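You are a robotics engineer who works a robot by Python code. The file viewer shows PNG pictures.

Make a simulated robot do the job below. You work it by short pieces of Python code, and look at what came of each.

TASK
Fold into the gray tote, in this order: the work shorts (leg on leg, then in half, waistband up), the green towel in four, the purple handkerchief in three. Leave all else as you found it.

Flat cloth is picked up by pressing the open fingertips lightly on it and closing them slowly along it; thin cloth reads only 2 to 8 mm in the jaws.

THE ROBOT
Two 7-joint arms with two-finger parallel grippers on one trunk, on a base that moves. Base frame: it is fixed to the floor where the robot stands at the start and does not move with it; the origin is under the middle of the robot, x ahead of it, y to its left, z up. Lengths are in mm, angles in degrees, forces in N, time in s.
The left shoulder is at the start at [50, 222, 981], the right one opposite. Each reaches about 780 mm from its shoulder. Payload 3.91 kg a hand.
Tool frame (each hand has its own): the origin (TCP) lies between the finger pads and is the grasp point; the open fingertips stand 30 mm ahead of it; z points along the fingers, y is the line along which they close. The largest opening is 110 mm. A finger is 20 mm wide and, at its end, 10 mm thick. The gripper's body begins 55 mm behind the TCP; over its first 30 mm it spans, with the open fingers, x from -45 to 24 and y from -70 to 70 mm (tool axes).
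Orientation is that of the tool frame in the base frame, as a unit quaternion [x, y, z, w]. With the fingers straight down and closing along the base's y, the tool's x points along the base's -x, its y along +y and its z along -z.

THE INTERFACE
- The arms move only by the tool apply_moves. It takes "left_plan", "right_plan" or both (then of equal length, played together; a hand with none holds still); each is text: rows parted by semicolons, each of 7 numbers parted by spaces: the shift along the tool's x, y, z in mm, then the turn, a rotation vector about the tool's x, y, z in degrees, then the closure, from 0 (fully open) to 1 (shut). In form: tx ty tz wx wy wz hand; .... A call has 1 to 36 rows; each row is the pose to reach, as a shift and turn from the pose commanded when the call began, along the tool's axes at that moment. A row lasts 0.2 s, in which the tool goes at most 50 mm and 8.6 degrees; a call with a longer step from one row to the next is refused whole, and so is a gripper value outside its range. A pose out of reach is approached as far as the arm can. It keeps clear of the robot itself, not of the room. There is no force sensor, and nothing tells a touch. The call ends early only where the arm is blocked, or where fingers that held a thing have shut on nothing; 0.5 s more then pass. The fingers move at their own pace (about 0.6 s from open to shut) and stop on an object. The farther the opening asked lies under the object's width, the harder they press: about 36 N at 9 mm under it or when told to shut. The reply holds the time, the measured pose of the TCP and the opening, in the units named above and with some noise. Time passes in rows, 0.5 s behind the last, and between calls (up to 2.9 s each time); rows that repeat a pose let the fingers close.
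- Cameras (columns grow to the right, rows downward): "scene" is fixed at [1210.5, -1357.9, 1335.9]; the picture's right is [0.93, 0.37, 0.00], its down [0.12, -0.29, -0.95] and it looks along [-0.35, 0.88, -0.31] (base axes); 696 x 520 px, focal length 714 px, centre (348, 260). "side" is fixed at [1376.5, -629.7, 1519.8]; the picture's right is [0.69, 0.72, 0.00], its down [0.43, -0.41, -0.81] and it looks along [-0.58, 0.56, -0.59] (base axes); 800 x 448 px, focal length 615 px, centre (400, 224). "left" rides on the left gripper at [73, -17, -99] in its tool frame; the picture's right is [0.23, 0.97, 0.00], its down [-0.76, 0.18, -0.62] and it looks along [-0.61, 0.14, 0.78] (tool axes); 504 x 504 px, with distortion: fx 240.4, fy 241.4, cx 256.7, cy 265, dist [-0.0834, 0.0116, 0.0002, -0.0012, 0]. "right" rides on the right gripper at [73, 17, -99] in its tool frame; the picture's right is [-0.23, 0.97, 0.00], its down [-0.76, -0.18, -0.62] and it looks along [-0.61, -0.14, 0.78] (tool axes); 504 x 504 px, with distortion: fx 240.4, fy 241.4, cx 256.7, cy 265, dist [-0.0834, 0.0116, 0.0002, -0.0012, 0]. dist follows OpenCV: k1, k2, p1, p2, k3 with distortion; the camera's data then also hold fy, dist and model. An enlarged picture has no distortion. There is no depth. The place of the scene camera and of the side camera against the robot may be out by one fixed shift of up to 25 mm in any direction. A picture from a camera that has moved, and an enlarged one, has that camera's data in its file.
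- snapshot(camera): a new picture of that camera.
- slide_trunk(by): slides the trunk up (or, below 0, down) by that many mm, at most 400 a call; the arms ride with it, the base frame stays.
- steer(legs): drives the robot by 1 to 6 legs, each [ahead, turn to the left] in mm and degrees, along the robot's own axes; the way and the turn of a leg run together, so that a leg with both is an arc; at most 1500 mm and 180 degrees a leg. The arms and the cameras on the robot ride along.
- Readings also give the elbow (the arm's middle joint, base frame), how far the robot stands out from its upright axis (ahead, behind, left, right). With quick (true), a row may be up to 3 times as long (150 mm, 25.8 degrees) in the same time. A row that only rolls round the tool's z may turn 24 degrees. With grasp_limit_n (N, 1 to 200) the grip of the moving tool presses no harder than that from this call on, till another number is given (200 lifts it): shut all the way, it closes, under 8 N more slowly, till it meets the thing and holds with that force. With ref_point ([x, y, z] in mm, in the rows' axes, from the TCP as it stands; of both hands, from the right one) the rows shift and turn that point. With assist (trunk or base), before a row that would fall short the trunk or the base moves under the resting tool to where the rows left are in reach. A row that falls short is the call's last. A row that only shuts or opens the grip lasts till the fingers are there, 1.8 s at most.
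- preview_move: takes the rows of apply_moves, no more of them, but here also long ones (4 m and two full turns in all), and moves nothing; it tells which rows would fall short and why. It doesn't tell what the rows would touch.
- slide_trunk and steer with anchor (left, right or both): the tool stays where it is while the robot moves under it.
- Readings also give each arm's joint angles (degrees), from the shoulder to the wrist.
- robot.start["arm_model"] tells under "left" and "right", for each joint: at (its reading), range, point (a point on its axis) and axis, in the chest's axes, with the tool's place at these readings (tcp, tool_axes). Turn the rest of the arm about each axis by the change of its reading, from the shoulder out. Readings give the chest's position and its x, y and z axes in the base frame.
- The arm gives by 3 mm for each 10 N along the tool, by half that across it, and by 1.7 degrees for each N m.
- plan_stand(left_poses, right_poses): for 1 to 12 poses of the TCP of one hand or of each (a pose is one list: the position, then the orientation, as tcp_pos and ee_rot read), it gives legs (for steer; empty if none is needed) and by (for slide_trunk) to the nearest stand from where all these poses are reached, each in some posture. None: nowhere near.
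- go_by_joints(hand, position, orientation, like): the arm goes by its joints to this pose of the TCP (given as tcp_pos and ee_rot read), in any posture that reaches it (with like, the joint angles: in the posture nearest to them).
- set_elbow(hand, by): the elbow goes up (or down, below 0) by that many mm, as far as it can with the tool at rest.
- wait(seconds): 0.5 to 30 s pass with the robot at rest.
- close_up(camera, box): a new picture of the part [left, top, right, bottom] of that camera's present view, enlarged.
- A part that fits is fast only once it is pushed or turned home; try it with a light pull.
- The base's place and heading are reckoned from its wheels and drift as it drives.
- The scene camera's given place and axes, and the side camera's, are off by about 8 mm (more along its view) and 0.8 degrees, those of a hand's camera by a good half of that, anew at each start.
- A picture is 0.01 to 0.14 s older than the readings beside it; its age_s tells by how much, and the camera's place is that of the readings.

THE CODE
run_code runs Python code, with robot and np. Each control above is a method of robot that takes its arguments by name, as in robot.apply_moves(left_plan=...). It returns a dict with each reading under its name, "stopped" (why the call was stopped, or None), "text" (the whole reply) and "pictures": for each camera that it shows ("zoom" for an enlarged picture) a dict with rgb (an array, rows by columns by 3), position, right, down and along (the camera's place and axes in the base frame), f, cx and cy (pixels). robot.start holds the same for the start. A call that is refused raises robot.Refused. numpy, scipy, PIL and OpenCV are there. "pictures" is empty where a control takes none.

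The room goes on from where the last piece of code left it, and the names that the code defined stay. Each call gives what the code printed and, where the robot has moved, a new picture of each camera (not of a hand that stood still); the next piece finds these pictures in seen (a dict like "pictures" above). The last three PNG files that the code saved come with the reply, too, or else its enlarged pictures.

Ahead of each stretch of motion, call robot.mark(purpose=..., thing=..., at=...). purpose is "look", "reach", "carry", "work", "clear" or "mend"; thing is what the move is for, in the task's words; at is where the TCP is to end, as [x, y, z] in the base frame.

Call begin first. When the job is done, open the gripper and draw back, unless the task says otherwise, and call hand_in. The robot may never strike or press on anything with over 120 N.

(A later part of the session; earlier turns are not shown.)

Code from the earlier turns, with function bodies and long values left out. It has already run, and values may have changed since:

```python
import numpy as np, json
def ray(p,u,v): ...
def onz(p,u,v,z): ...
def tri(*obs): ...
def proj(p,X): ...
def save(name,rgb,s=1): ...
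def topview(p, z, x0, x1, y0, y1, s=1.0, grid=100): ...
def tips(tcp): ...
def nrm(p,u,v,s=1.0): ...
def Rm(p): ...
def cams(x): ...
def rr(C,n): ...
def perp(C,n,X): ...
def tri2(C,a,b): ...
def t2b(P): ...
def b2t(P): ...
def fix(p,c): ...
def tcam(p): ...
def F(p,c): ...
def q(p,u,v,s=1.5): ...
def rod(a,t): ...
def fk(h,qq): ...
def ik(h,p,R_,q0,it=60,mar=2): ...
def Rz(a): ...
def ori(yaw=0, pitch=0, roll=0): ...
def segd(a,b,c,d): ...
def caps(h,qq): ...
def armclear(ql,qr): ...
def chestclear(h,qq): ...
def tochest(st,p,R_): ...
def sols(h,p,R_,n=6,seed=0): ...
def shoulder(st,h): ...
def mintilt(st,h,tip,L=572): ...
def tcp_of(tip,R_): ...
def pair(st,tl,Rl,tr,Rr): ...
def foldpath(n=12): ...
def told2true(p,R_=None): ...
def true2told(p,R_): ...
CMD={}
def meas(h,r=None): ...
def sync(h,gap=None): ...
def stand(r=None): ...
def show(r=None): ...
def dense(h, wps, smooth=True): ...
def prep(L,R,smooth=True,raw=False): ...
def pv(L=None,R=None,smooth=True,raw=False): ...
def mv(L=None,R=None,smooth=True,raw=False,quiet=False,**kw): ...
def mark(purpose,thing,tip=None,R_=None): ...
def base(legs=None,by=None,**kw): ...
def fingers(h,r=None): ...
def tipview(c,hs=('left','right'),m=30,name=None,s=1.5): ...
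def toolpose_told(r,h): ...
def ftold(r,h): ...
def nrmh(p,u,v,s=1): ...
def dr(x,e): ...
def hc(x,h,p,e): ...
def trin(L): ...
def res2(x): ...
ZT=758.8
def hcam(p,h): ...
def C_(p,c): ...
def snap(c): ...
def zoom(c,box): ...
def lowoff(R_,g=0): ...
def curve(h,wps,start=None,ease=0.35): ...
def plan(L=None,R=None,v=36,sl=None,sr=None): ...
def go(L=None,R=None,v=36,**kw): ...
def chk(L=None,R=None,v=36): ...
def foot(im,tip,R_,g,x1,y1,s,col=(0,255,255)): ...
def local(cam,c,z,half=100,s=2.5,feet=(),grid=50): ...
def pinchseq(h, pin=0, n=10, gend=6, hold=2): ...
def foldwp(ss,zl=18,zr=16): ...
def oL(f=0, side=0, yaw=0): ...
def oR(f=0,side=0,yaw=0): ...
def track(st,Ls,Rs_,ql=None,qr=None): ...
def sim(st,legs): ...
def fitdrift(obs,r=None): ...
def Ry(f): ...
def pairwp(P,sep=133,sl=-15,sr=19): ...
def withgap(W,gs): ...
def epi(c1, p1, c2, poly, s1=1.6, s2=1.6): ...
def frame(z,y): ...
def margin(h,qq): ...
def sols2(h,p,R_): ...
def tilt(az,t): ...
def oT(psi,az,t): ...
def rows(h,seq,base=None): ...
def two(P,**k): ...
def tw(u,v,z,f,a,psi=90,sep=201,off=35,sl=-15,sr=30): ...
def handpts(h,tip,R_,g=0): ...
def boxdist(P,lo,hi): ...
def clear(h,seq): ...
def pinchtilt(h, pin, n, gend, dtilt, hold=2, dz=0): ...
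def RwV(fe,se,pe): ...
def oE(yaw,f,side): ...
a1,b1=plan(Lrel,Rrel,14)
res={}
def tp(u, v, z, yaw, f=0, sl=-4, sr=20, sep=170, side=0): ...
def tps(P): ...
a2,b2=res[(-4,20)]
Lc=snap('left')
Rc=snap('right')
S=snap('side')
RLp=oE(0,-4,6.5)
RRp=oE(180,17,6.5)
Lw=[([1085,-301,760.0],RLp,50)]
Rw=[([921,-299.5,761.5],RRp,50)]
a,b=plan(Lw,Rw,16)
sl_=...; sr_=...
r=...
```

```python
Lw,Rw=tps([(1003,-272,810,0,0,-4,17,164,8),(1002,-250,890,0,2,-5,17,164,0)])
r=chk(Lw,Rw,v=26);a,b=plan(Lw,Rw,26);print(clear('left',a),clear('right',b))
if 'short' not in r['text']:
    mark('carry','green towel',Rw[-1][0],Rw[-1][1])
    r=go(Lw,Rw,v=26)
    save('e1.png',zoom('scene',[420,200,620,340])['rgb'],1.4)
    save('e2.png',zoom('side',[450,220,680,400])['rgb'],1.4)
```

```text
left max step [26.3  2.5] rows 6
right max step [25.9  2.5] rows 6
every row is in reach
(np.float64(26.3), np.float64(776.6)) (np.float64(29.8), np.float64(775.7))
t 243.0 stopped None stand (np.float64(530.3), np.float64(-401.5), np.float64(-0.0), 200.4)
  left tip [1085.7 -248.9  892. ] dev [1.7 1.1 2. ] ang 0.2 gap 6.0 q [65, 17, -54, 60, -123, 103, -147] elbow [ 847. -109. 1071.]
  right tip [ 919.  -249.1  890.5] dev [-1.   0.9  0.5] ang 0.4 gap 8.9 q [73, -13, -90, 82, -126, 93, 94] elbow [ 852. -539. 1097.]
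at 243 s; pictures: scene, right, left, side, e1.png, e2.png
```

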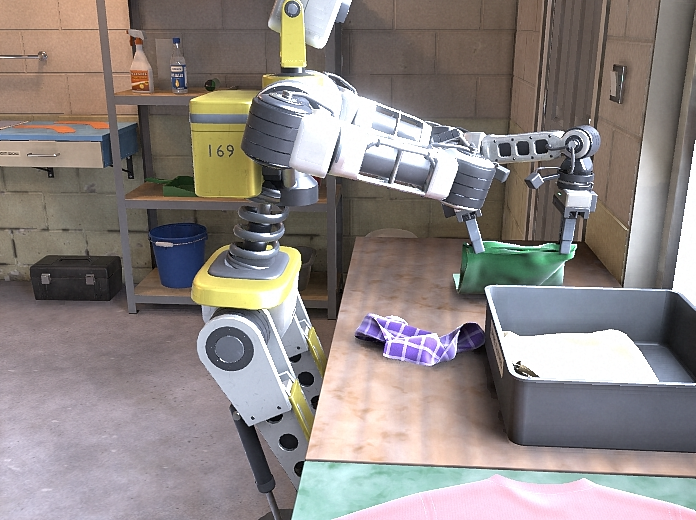

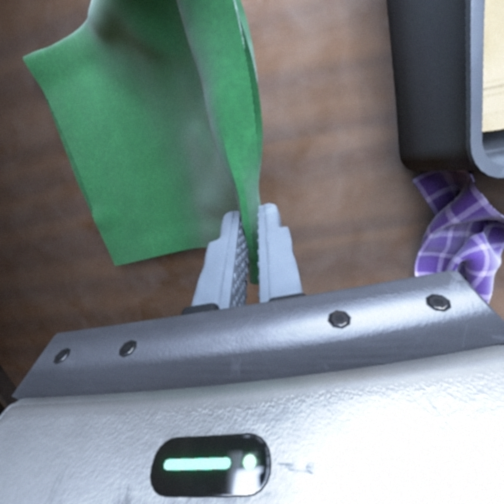

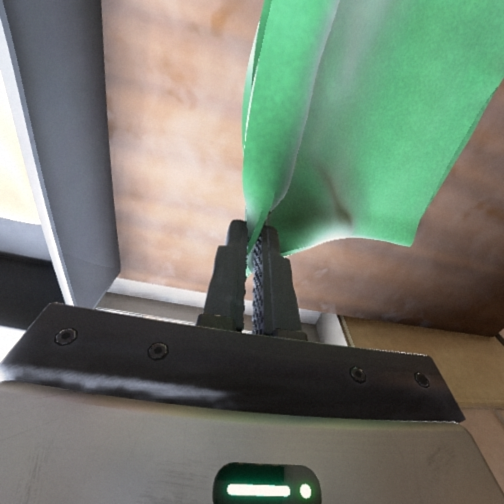

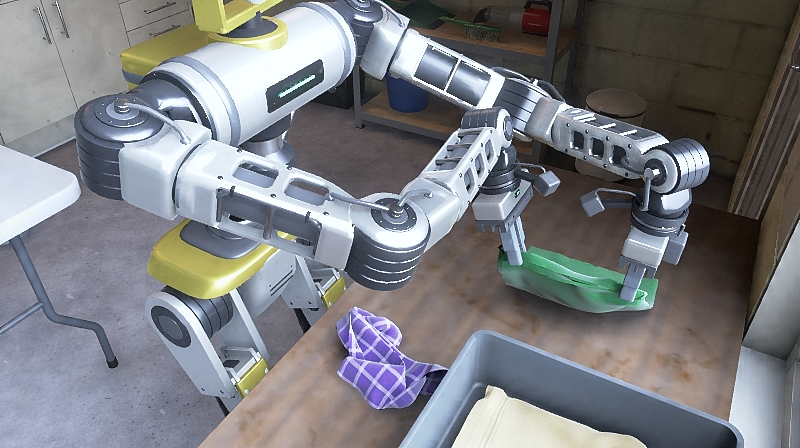

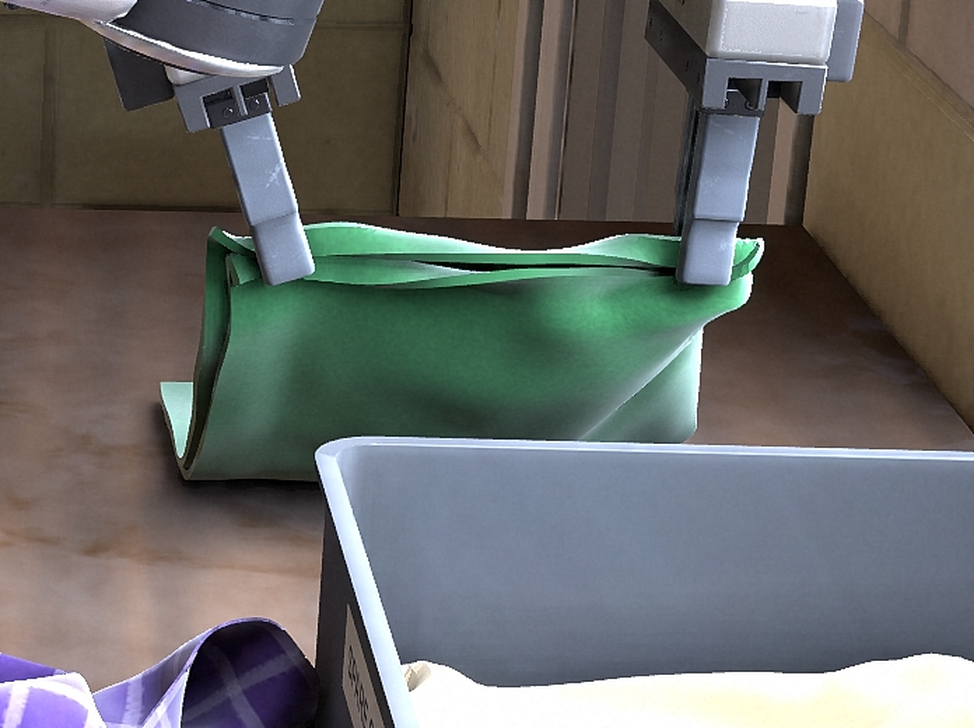

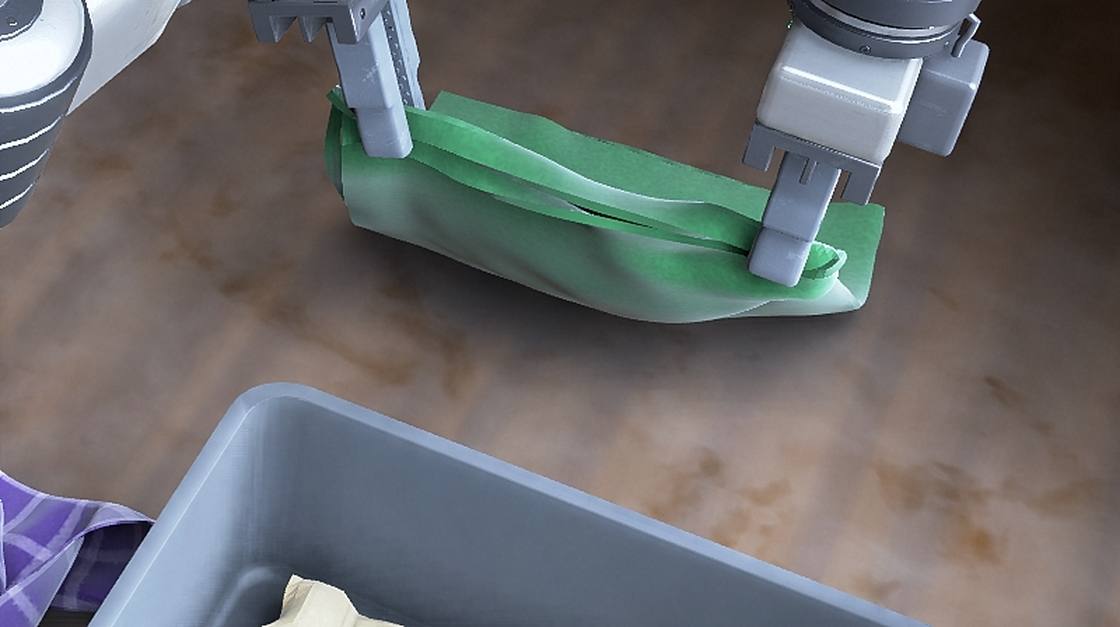

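```python
chain=[(997,-235,990,6,6,-7,16,163),(990,-255,1100,35,10,-10,15,163),(985,-330,1180,68,12,-12,14,163),(985,-450,1192,86,12,-13,13,163),(987,-545,1170,90,12,-14,12,163),(988,-562,1115,90,12,-14,12,163)]
Lw,Rw=tps(chain)
r=chk(Lw,Rw,v=36);a,b=plan(Lw,Rw,36);print(len(a),clear('left',a),clear('right',b))
print([round(np.linalg.norm(x[0]-y[0])) for x,y in zip(a,b)])
print([(y[0][1:].round()).tolist() for y in b])
if 'short' not in r['text']:
    mark('carry','green towel',Rw[-1][0],Rw[-1][1])
    r=go(Lw,Rw,v=36)
    save('e1.png',zoom('scene',[440,100,696,420])['rgb'],1.4)
```

```text
left max step [39.4  7.3] rows 21
right max step [40.8  7.4] rows 21
every row is in reach
21 (np.float64(128.6), np.float64(913.2)) (np.float64(142.3), np.float64(911.0))
[165, 165, 164, 162, 160, 159, 161, 164, 164, 163, 162, 163, 169, 166, 163, 163, 162, 162, 163, 163, 163]
[[-247.0, 914.0], [-244.0, 942.0], [-244.0, 972.0], [-244.0, 1002.0], [-252.0, 1028.0], [-265.0, 1054.0], [-283.0, 1077.0], [-301.0, 1100.0], [-320.0, 1121.0], [-340.0, 1143.0], [-364.0, 1162.0], [-390.0, 1175.0], [-423.0, 1183.0], [-463.0, 1188.0], [-501.0, 1191.0], [-538.0, 1192.0], [-573.0, 1188.0], [-605.0, 1180.0], [-631.0, 1165.0], [-640.0, 1139.0], [-644.0, 1115.0]]
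t 247.9 stopped None stand (np.float64(530.3), np.float64(-401.5), np.float64(-0.0), 200.2)
  left tip [ 989.  -480.4 1115.4] dev [1.  0.1 0.4] ang 0.2 gap 4.6 q [106, 9, -83, 84, -83, 84, -14] elbow [ 864. -155. 1267.]
  right tip [ 987.6 -643.2 1114.5] dev [-0.4  0.3 -0.5] ang 0.3 gap 8.2 q [96, 58, -70, 103, -81, 97, -44] elbow [ 750. -868. 1207.]
at 248 s; pictures: scene, right, left, side, e1.png
```

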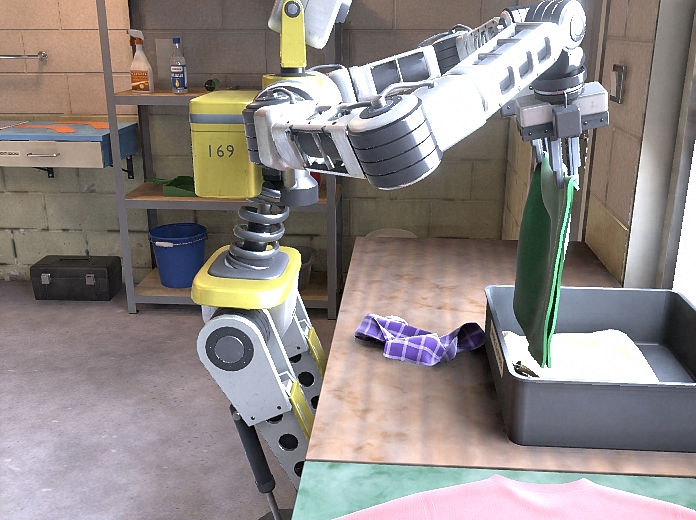

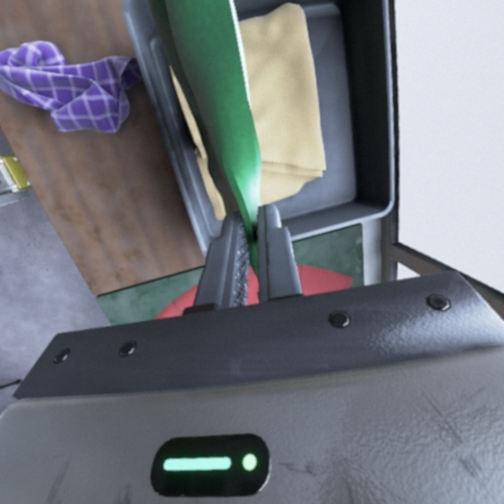

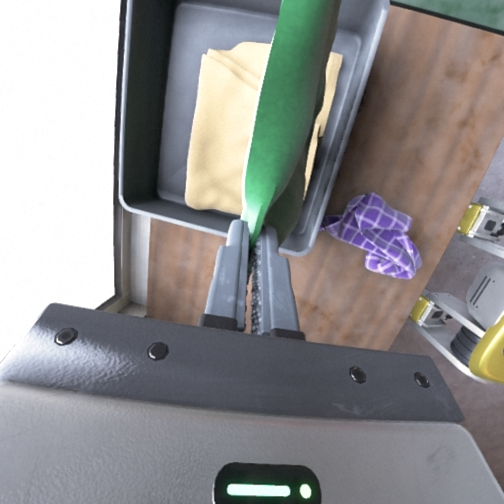

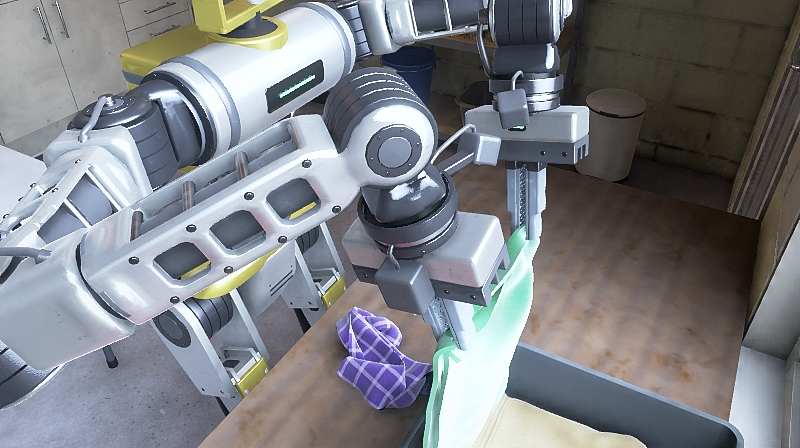

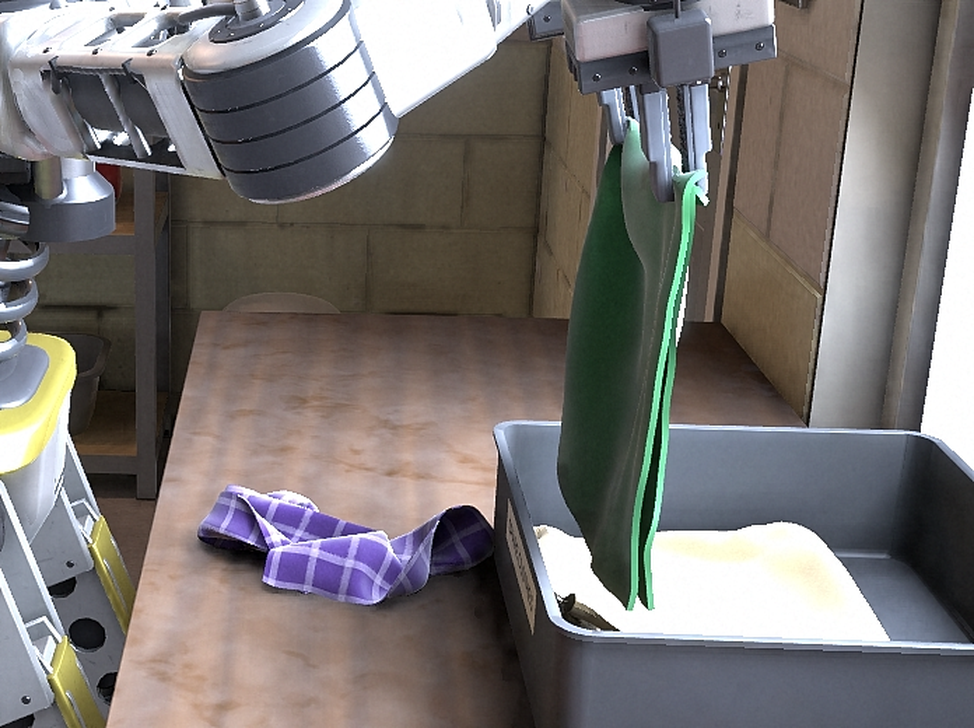

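```python
Sc=snap('scene')
o,d=ray(Sc,541,366);print('corner',(o+d*((-675-o[1])/d[1])).round())
chain=[(1022,-562,1085,90,13,-14,12,162),(1075,-562,1046,90,15,-14,12,162),(1122,-562,990,90,18,-14,12,162),(1143,-562,945,90,20,-14,12,162)]
Lw,Rw=tps(chain)
r=chk(Lw,Rw,v=28);a,b=plan(Lw,Rw,28);print(len(a),clear('left',a),clear('right',b))
if 'short' not in r['text']:
    mark('work','green towel',Rw[-1][0],Rw[-1][1])
    r=go(Lw,Rw,v=28)
    Lc=snap('left');Rc=snap('right')
    save('c_l.png',np.hstack([topview(Lc,800,920,1240,-760,-390,1.8,50),topview(Rc,800,920,1240,-760,-390,1.8,50)]))
    save('e1.png',zoom('scene',[470,200,696,420])['rgb'],1.4)
```

```text
corner [ 969. -675.  849.]
left max step [30.9  1.2] rows 9
right max step [30.9  1.2] rows 9
every row is in reach
9 (np.float64(82.7), np.float64(939.3)) (np.float64(83.5), np.float64(939.6))
t 250.9 stopped None stand (np.float64(530.3), np.float64(-401.5), np.float64(-0.0), 199.7)
  left tip [1144.9 -480.3  945.7] dev [1.9 0.7 0.7] ang 0.4 gap 4.6 q [88, -3, -93, 48, -97, 62, -39] elbow [ 875. -216. 1166.]
  right tip [1142.4 -641.7  944. ] dev [-0.6  1.3 -1. ] ang 0.3 gap 8.2 q [80, 42, -79, 72, -97, 68, -63] elbow [ 808. -811. 1142.]
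at 251 s; pictures: scene, right, left, side, c_l.png, e1.png
```

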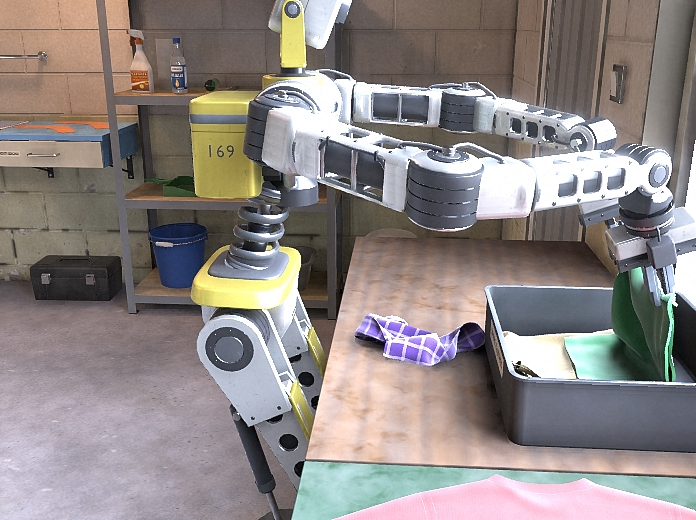

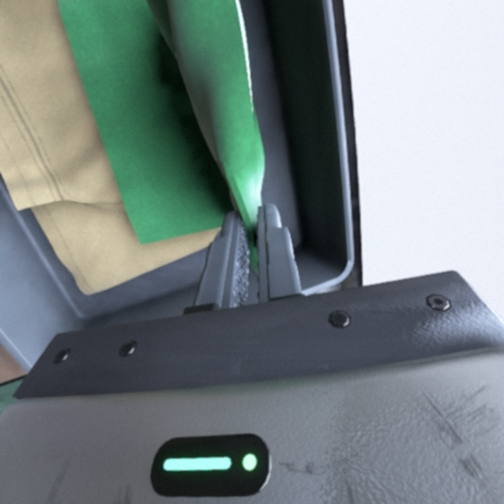

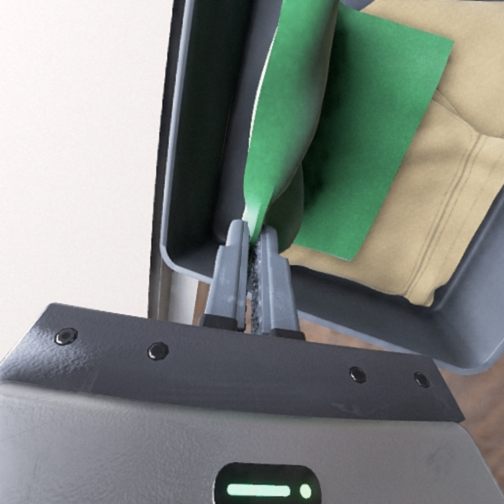

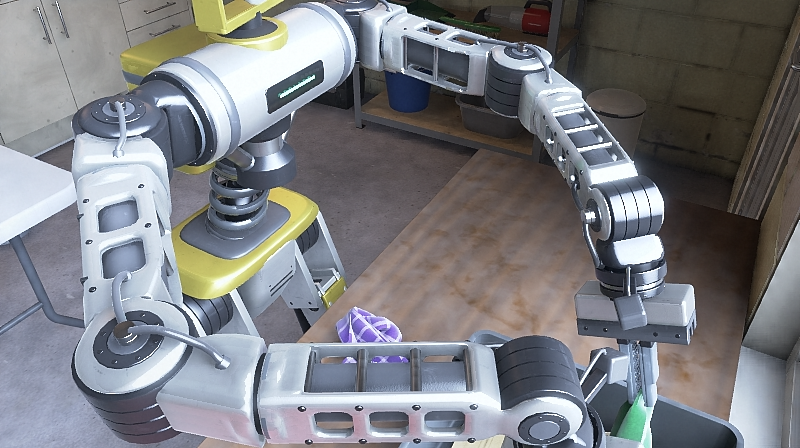

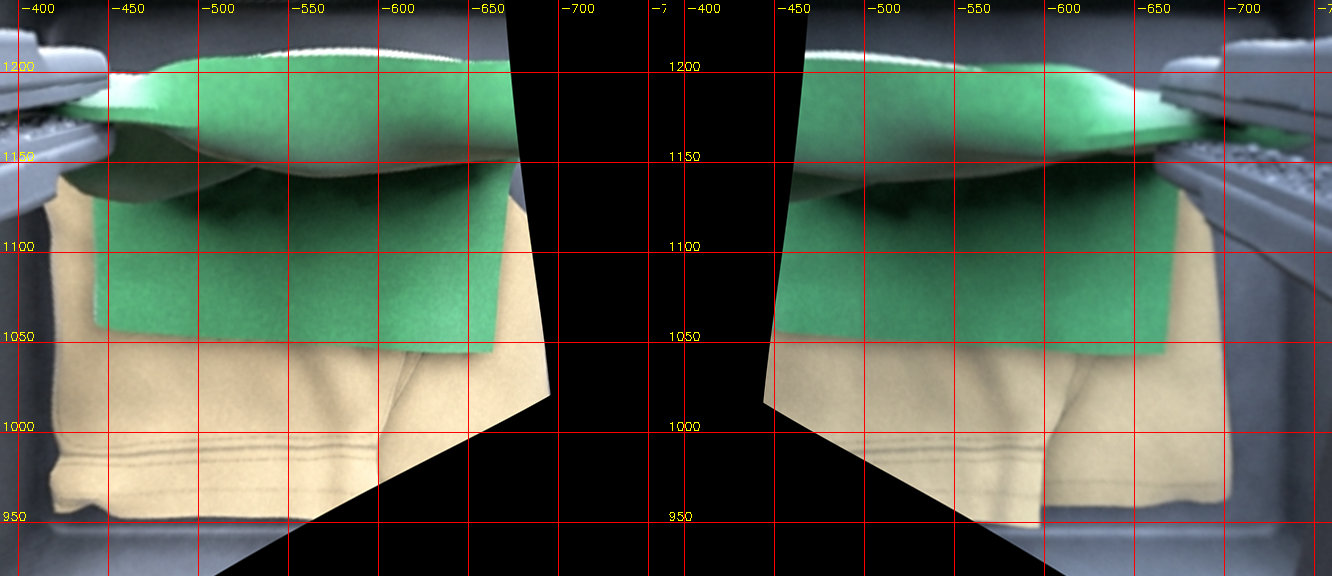

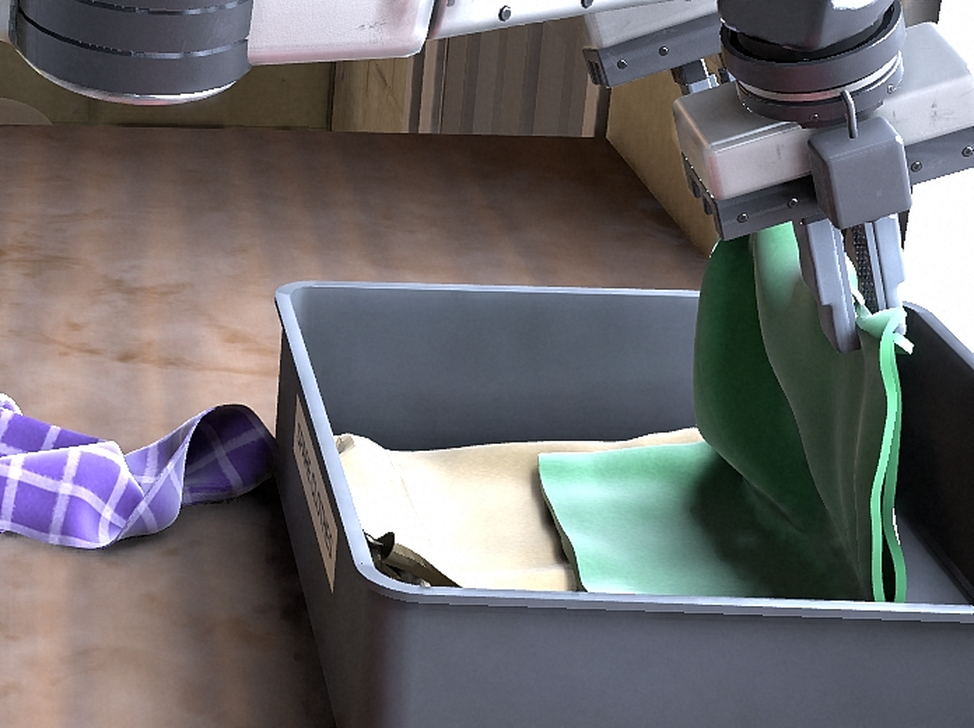

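```python
Zs=zoom('scene',[470,200,696,420])
print(tri(q(Zs,540,456,1.4),(Lc,351,261)))
print(tri((Rc,140,244),(Lc,453,41)))
chain=[(1178,-562,925,89,20,-14,12,162),(1135,-562,886,88,22,-14,12,162),(1093,-561,843,87,24,-14,12,162),(1068,-560,816,86.5,26,-14,12,162)]
Lw,Rw=tps(chain)
r=chk(Lw,Rw,v=20);a,b=plan(Lw,Rw,20);print(len(a),clear('left',a),clear('right',b))
```

```text
(array([1057.8, -440.2,  790.6]), [0.4, 0.4])
(array([1041.4, -669. ,  787.9]), [1.2, 1.2])
left max step [21.7  0.9] rows 11
right max step [22.   0.9] rows 11
every row is in reach
11 (np.float64(8.2), np.float64(809.7)) (np.float64(31.0), np.float64(809.5))
at 251 s; pictures: scene, side, 360_zoom.png
```

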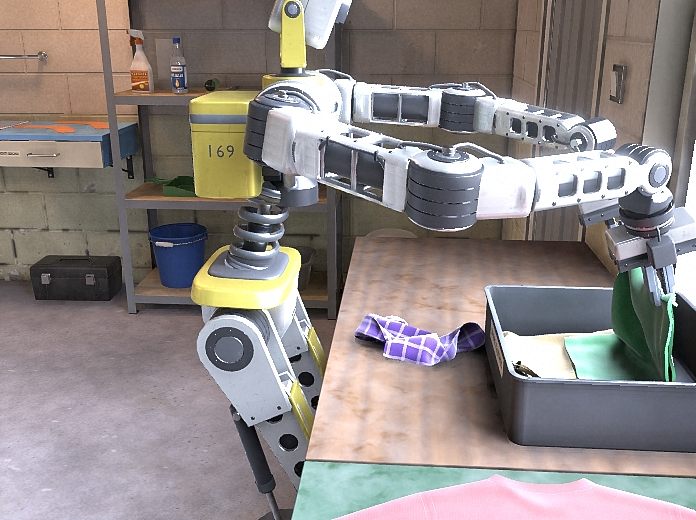

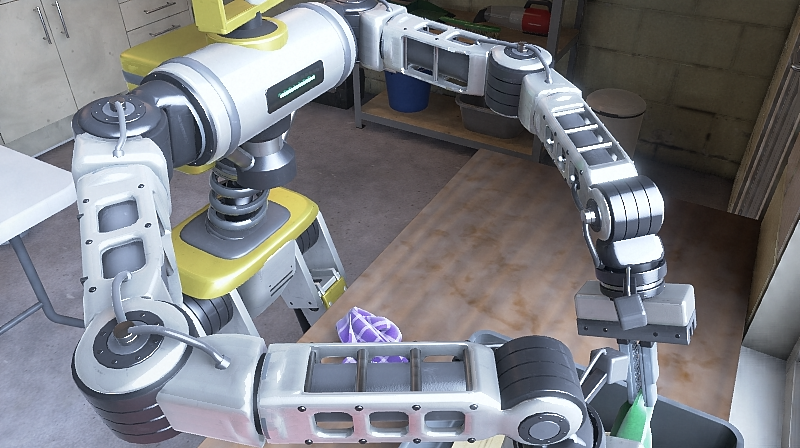

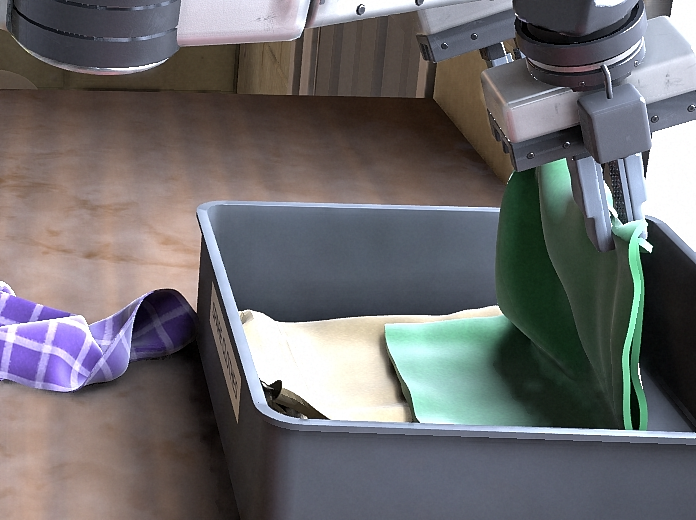

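```python
chain=[(1178,-562,922,89,20,-13,13,162),(1135,-562,882,88,22,-10,15,162),(1093,-561,838,87,24,-8,17,162),(1067,-560,809,86,26,-6,18,162)]
Lw,Rw=tps(chain)
r=chk(Lw,Rw,v=20);a,b=plan(Lw,Rw,20);print(len(a),clear('left',a),clear('right',b))
if 'short' not in r['text']:
    mark('work','green towel',Rw[-1][0],Rw[-1][1])
    r=go(Lw,Rw,v=20)
    Lc=snap('left');Rc=snap('right')
    save('c_l.png',np.hstack([topview(Lc,797,960,1250,-720,-400,2,50),topview(Rc,797,960,1250,-720,-400,2,50)]))
    save('e1.png',zoom('scene',[500,250,696,400])['rgb'],1.4)
```

```text
left max step [22.2  1.4] rows 11
right max step [22.7  1.1] rows 11
every row is in reach
11 (np.float64(18.8), np.float64(804.0)) (np.float64(26.4), np.float64(801.6))
t 254.0 stopped None stand (np.float64(530.3), np.float64(-401.5), np.float64(-0.0), 199.7)
  left tip [1074.6 -478.6  810.1] dev [1.9 0.6 1.1] ang 0.1 gap 4.6 q [79, -3, -110, 65, -119, 56, -13] elbow [ 869. -212. 1116.]
  right tip [1059.9 -639.6  808.6] dev [-1.5  1.2 -0.4] ang 0.3 gap 8.2 q [58, 56, -82, 92, -110, 40, -51] elbow [ 737. -859. 1086.]
at 254 s; pictures: scene, right, left, side, c_l.png, e1.png
```

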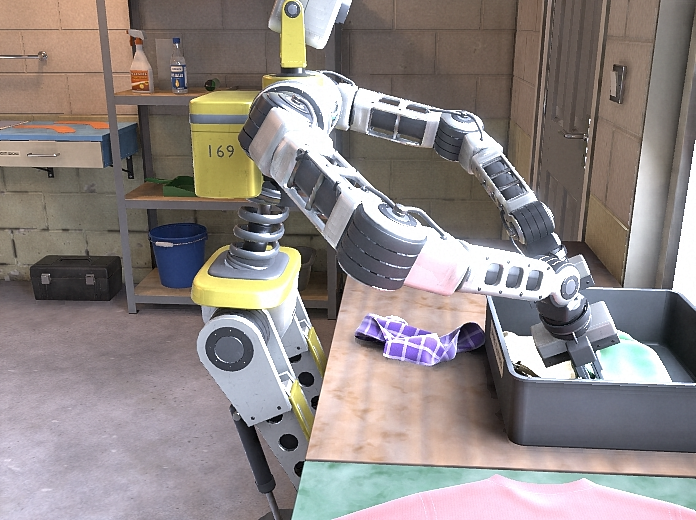

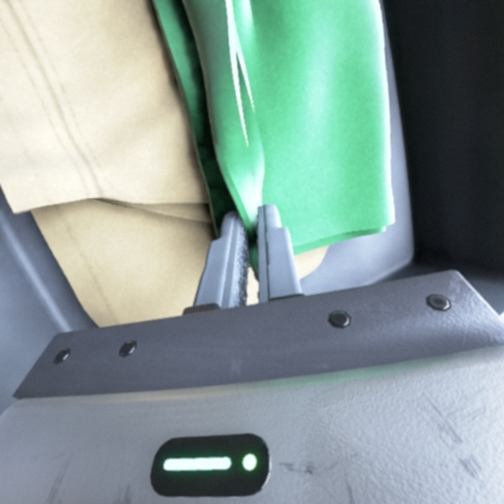

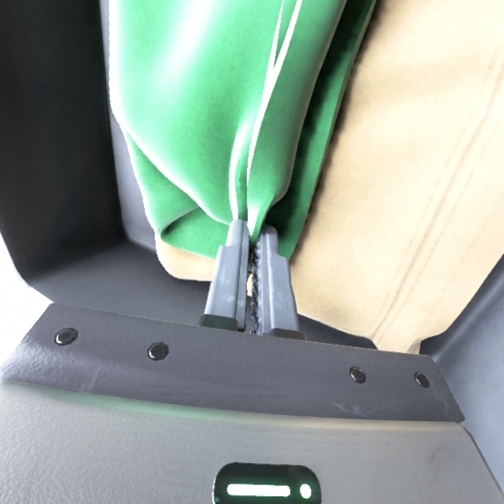

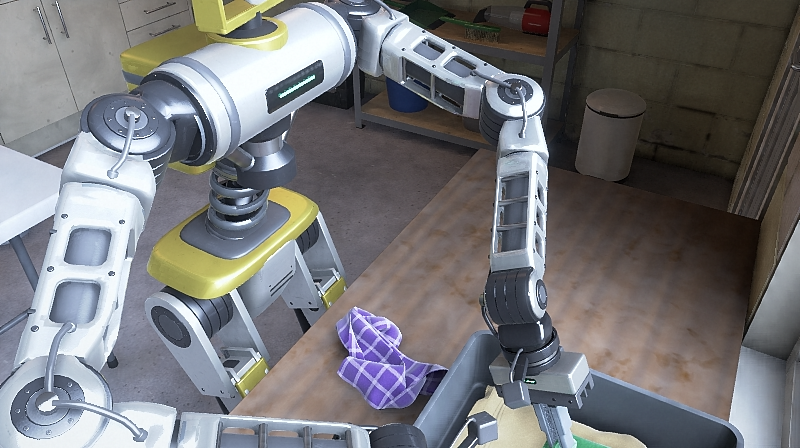

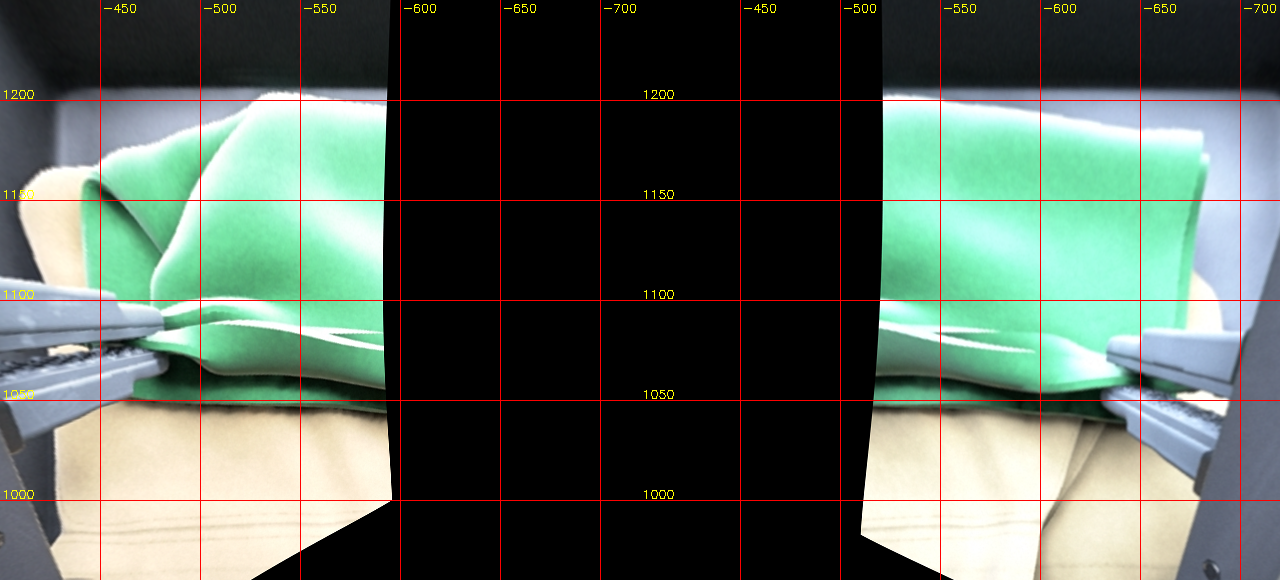

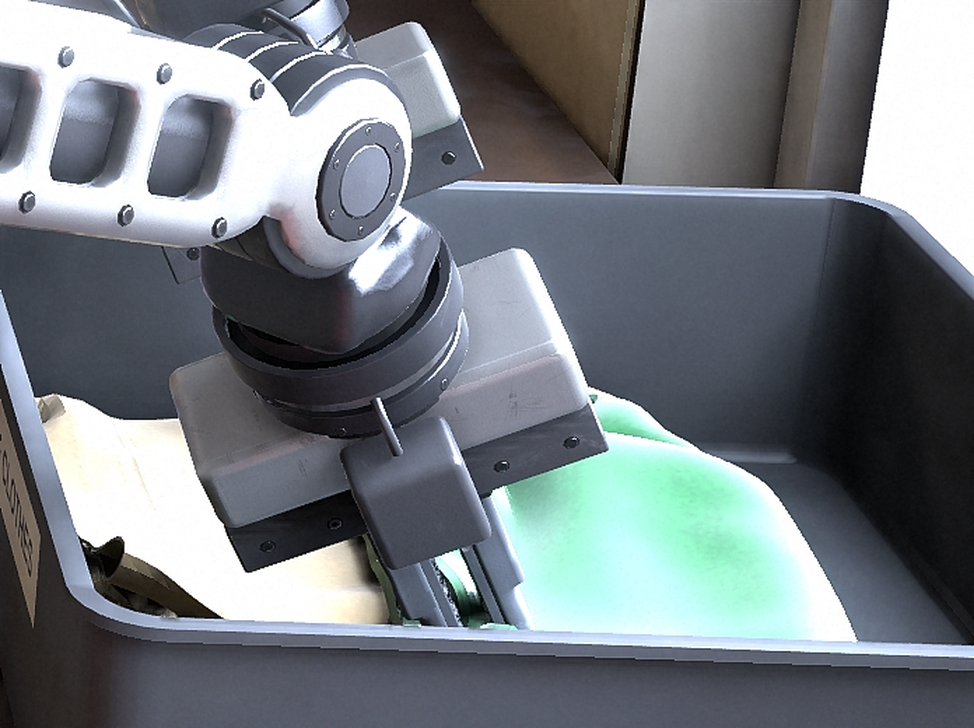

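```python
save('e1.png',zoom('left',[100,60,340,300])['rgb'],2)
save('e2.png',zoom('side',[500,370,640,448])['rgb'],1.4)
save('e3.png',zoom('left',[180,0,400,220])['rgb'],1.6)
```

```text
at 254 s; pictures: e1.png, e2.png, e3.png
```

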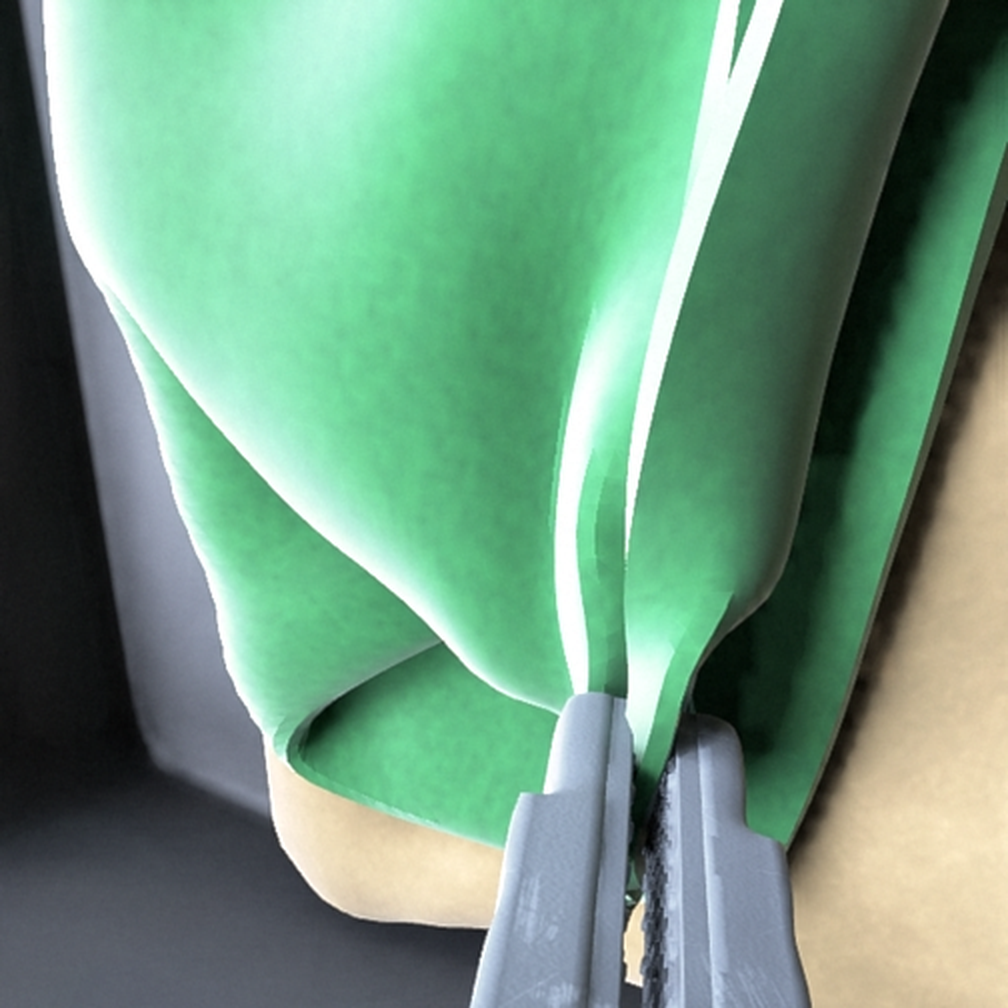

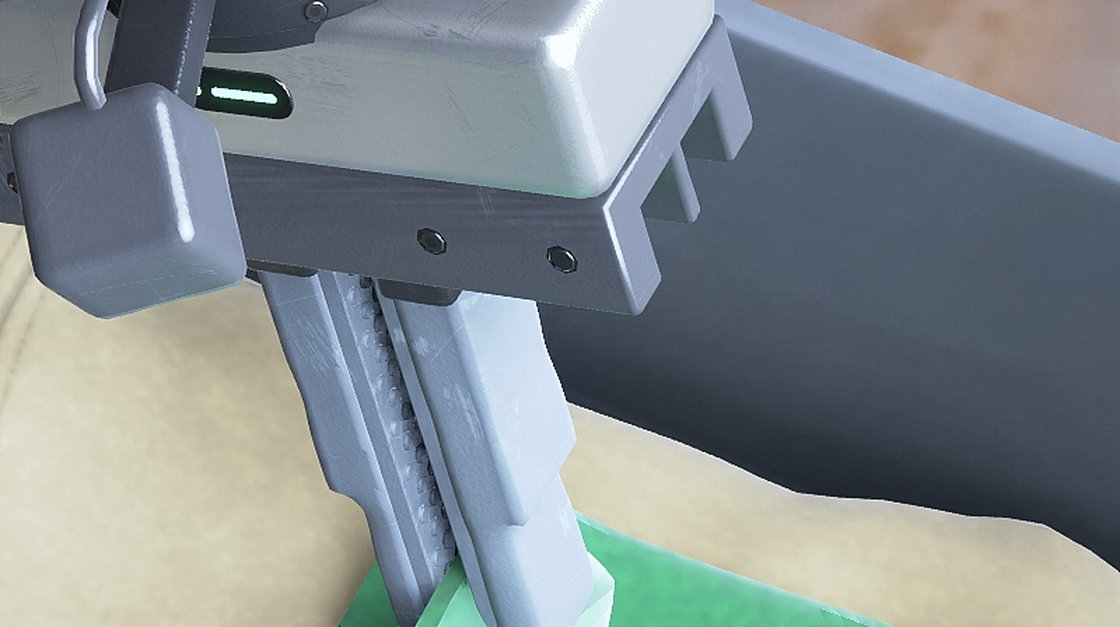

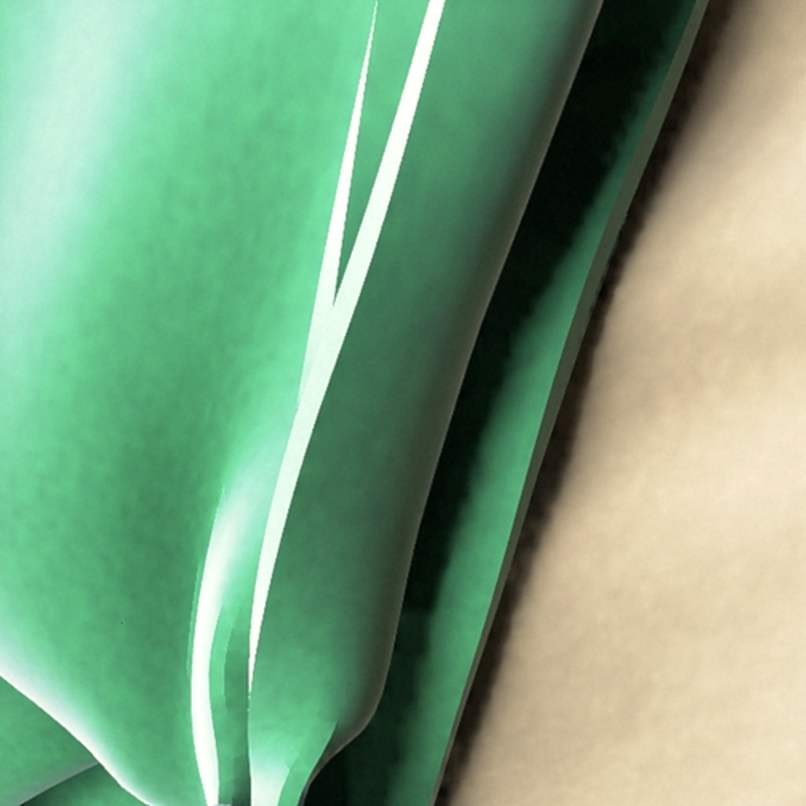

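```python
PL,RL0,_=CMD['left'];PR,RR0,_=CMD['right']
Lw=[(PL+[-3,0,2],RL0,22),(PL+[-12,0,12],RL0,32),(PL+[-25,4,80],Ry(14)@oL(0,-4),40)]
Rw=[(PR+[-3,0,2],RR0,24),(PR+[-12,0,12],RR0,34),(PR+[-25,-12,80],Ry(14)@oR(0,14),40)]
r=chk(Lw,Rw,v=16);a,b=plan(Lw,Rw,16);print(len(a),clear('left',a),clear('right',b))
if 'short' not in r['text']:
    mark('clear','green towel',Rw[-1][0],Rw[-1][1])
    r=go(Lw,Rw,v=16)
    Lc=snap('left');Rc=snap('right')
    save('c_l.png',np.hstack([topview(Lc,800,960,1250,-720,-400,2,50),topview(Rc,800,960,1250,-720,-400,2,50)]))
    save('e1.png',zoom('scene',[520,290,696,400])['rgb'],1.4)
    save('e2.png',zoom('left',[100,60,360,320])['rgb'],1.8)
```

```text
left max step [15.2  2.8] rows 8
right max step [15.5  3. ] rows 8
every row is in reach
8 (np.float64(19.0), np.float64(801.6)) (np.float64(19.8), np.float64(798.4))
t 256.7 stopped None stand (np.float64(530.3), np.float64(-401.5), np.float64(-0.0), 199.2)
  left tip [1049.8 -474.1  890.1] dev [2.1 1.  1.1] ang 0.3 gap 39.4 q [87, 0, -102, 68, -101, 69, -18] elbow [ 876. -202. 1162.]
  right tip [1034.9 -651.5  888.1] dev [-1.4  1.3 -0.9] ang 0.5 gap 40.1 q [70, 58, -78, 96, -98, 66, -55] elbow [ 745. -866. 1122.]
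at 257 s; pictures: scene, right, left, side, c_l.png, e1.png, e2.png
```

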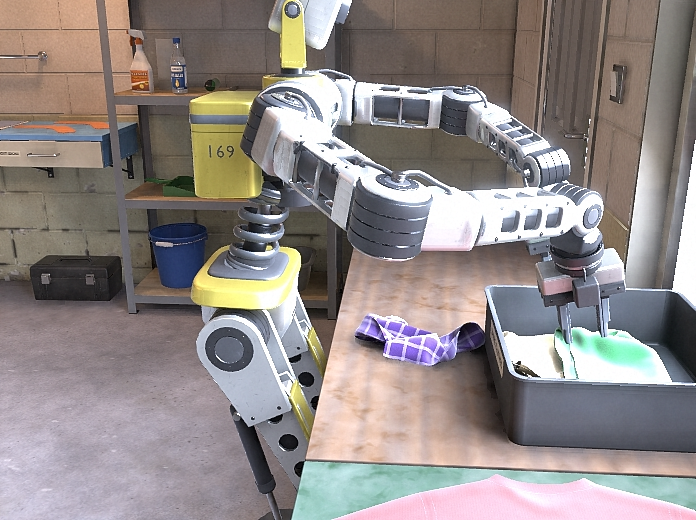

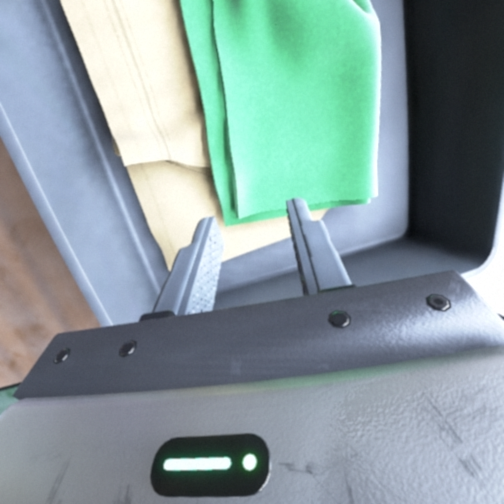

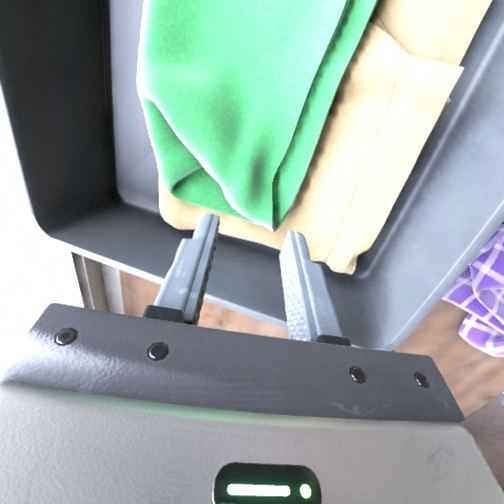

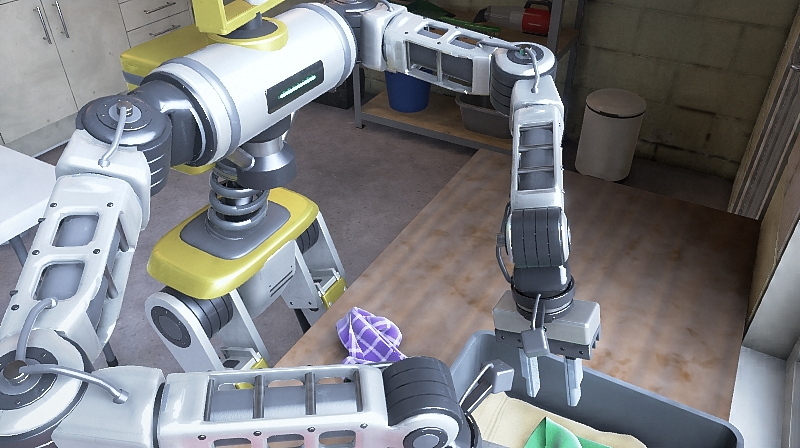

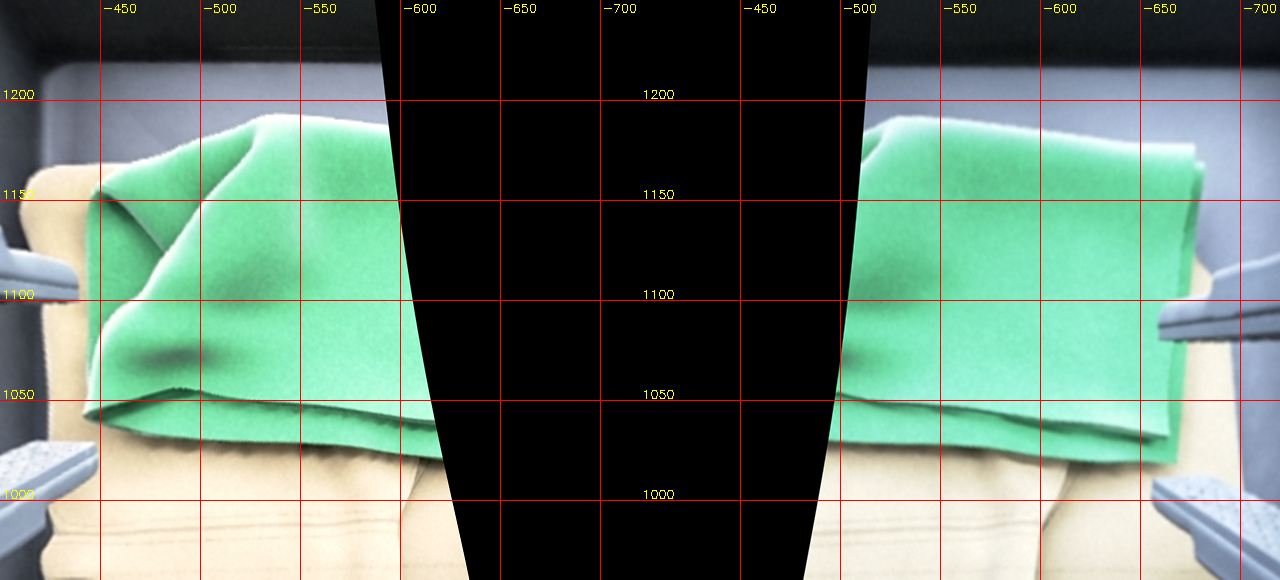

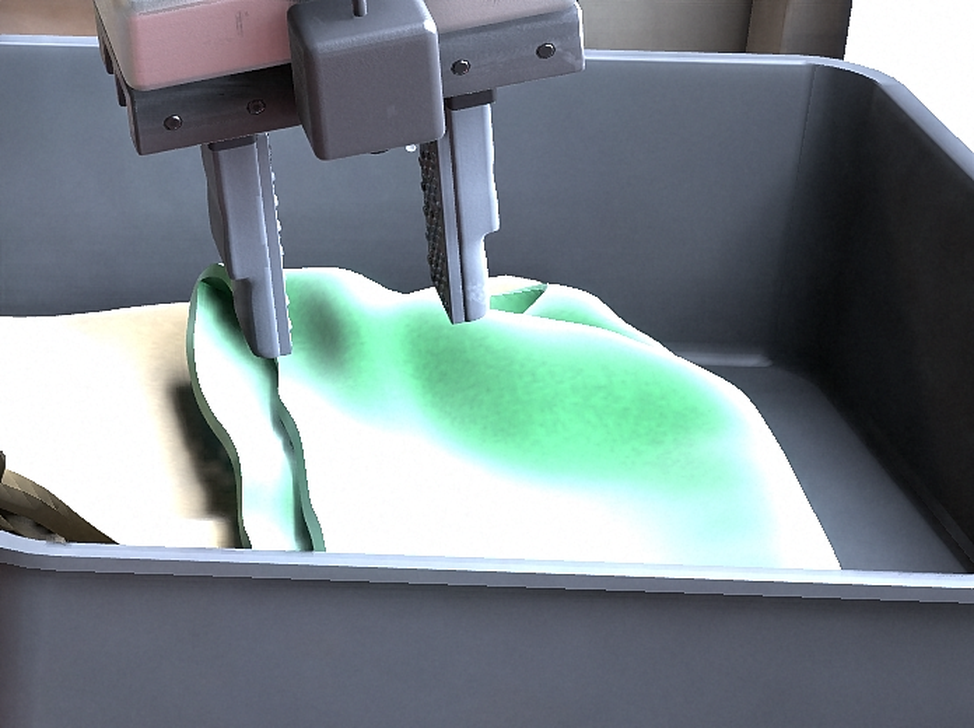

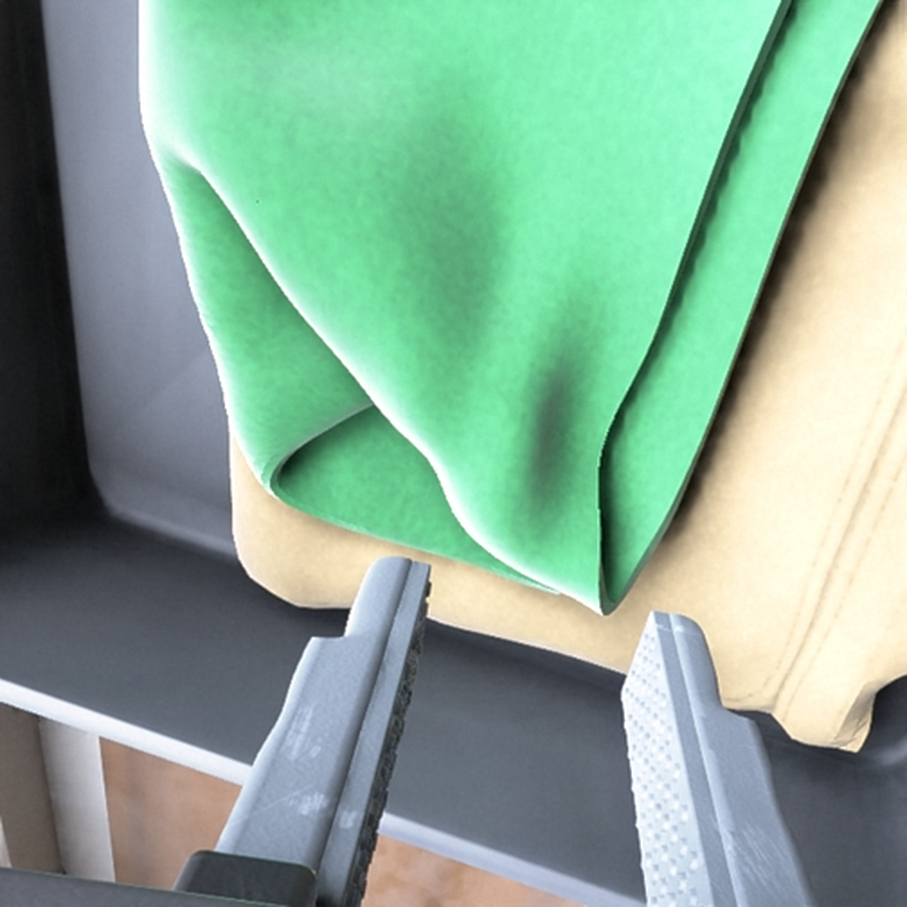

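```python
Z1=zoom('scene',[590,315,660,360]);Z2=zoom('left',[130,80,280,230]);Z3=zoom('side',[510,400,650,448])
save('e1.png',Z1['rgb'],1.4);save('e2.png',Z2['rgb'],1.8);save('e3.png',Z3['rgb'],1.4)
```

```text
at 257 s; pictures: e1.png, e2.png, e3.png
```

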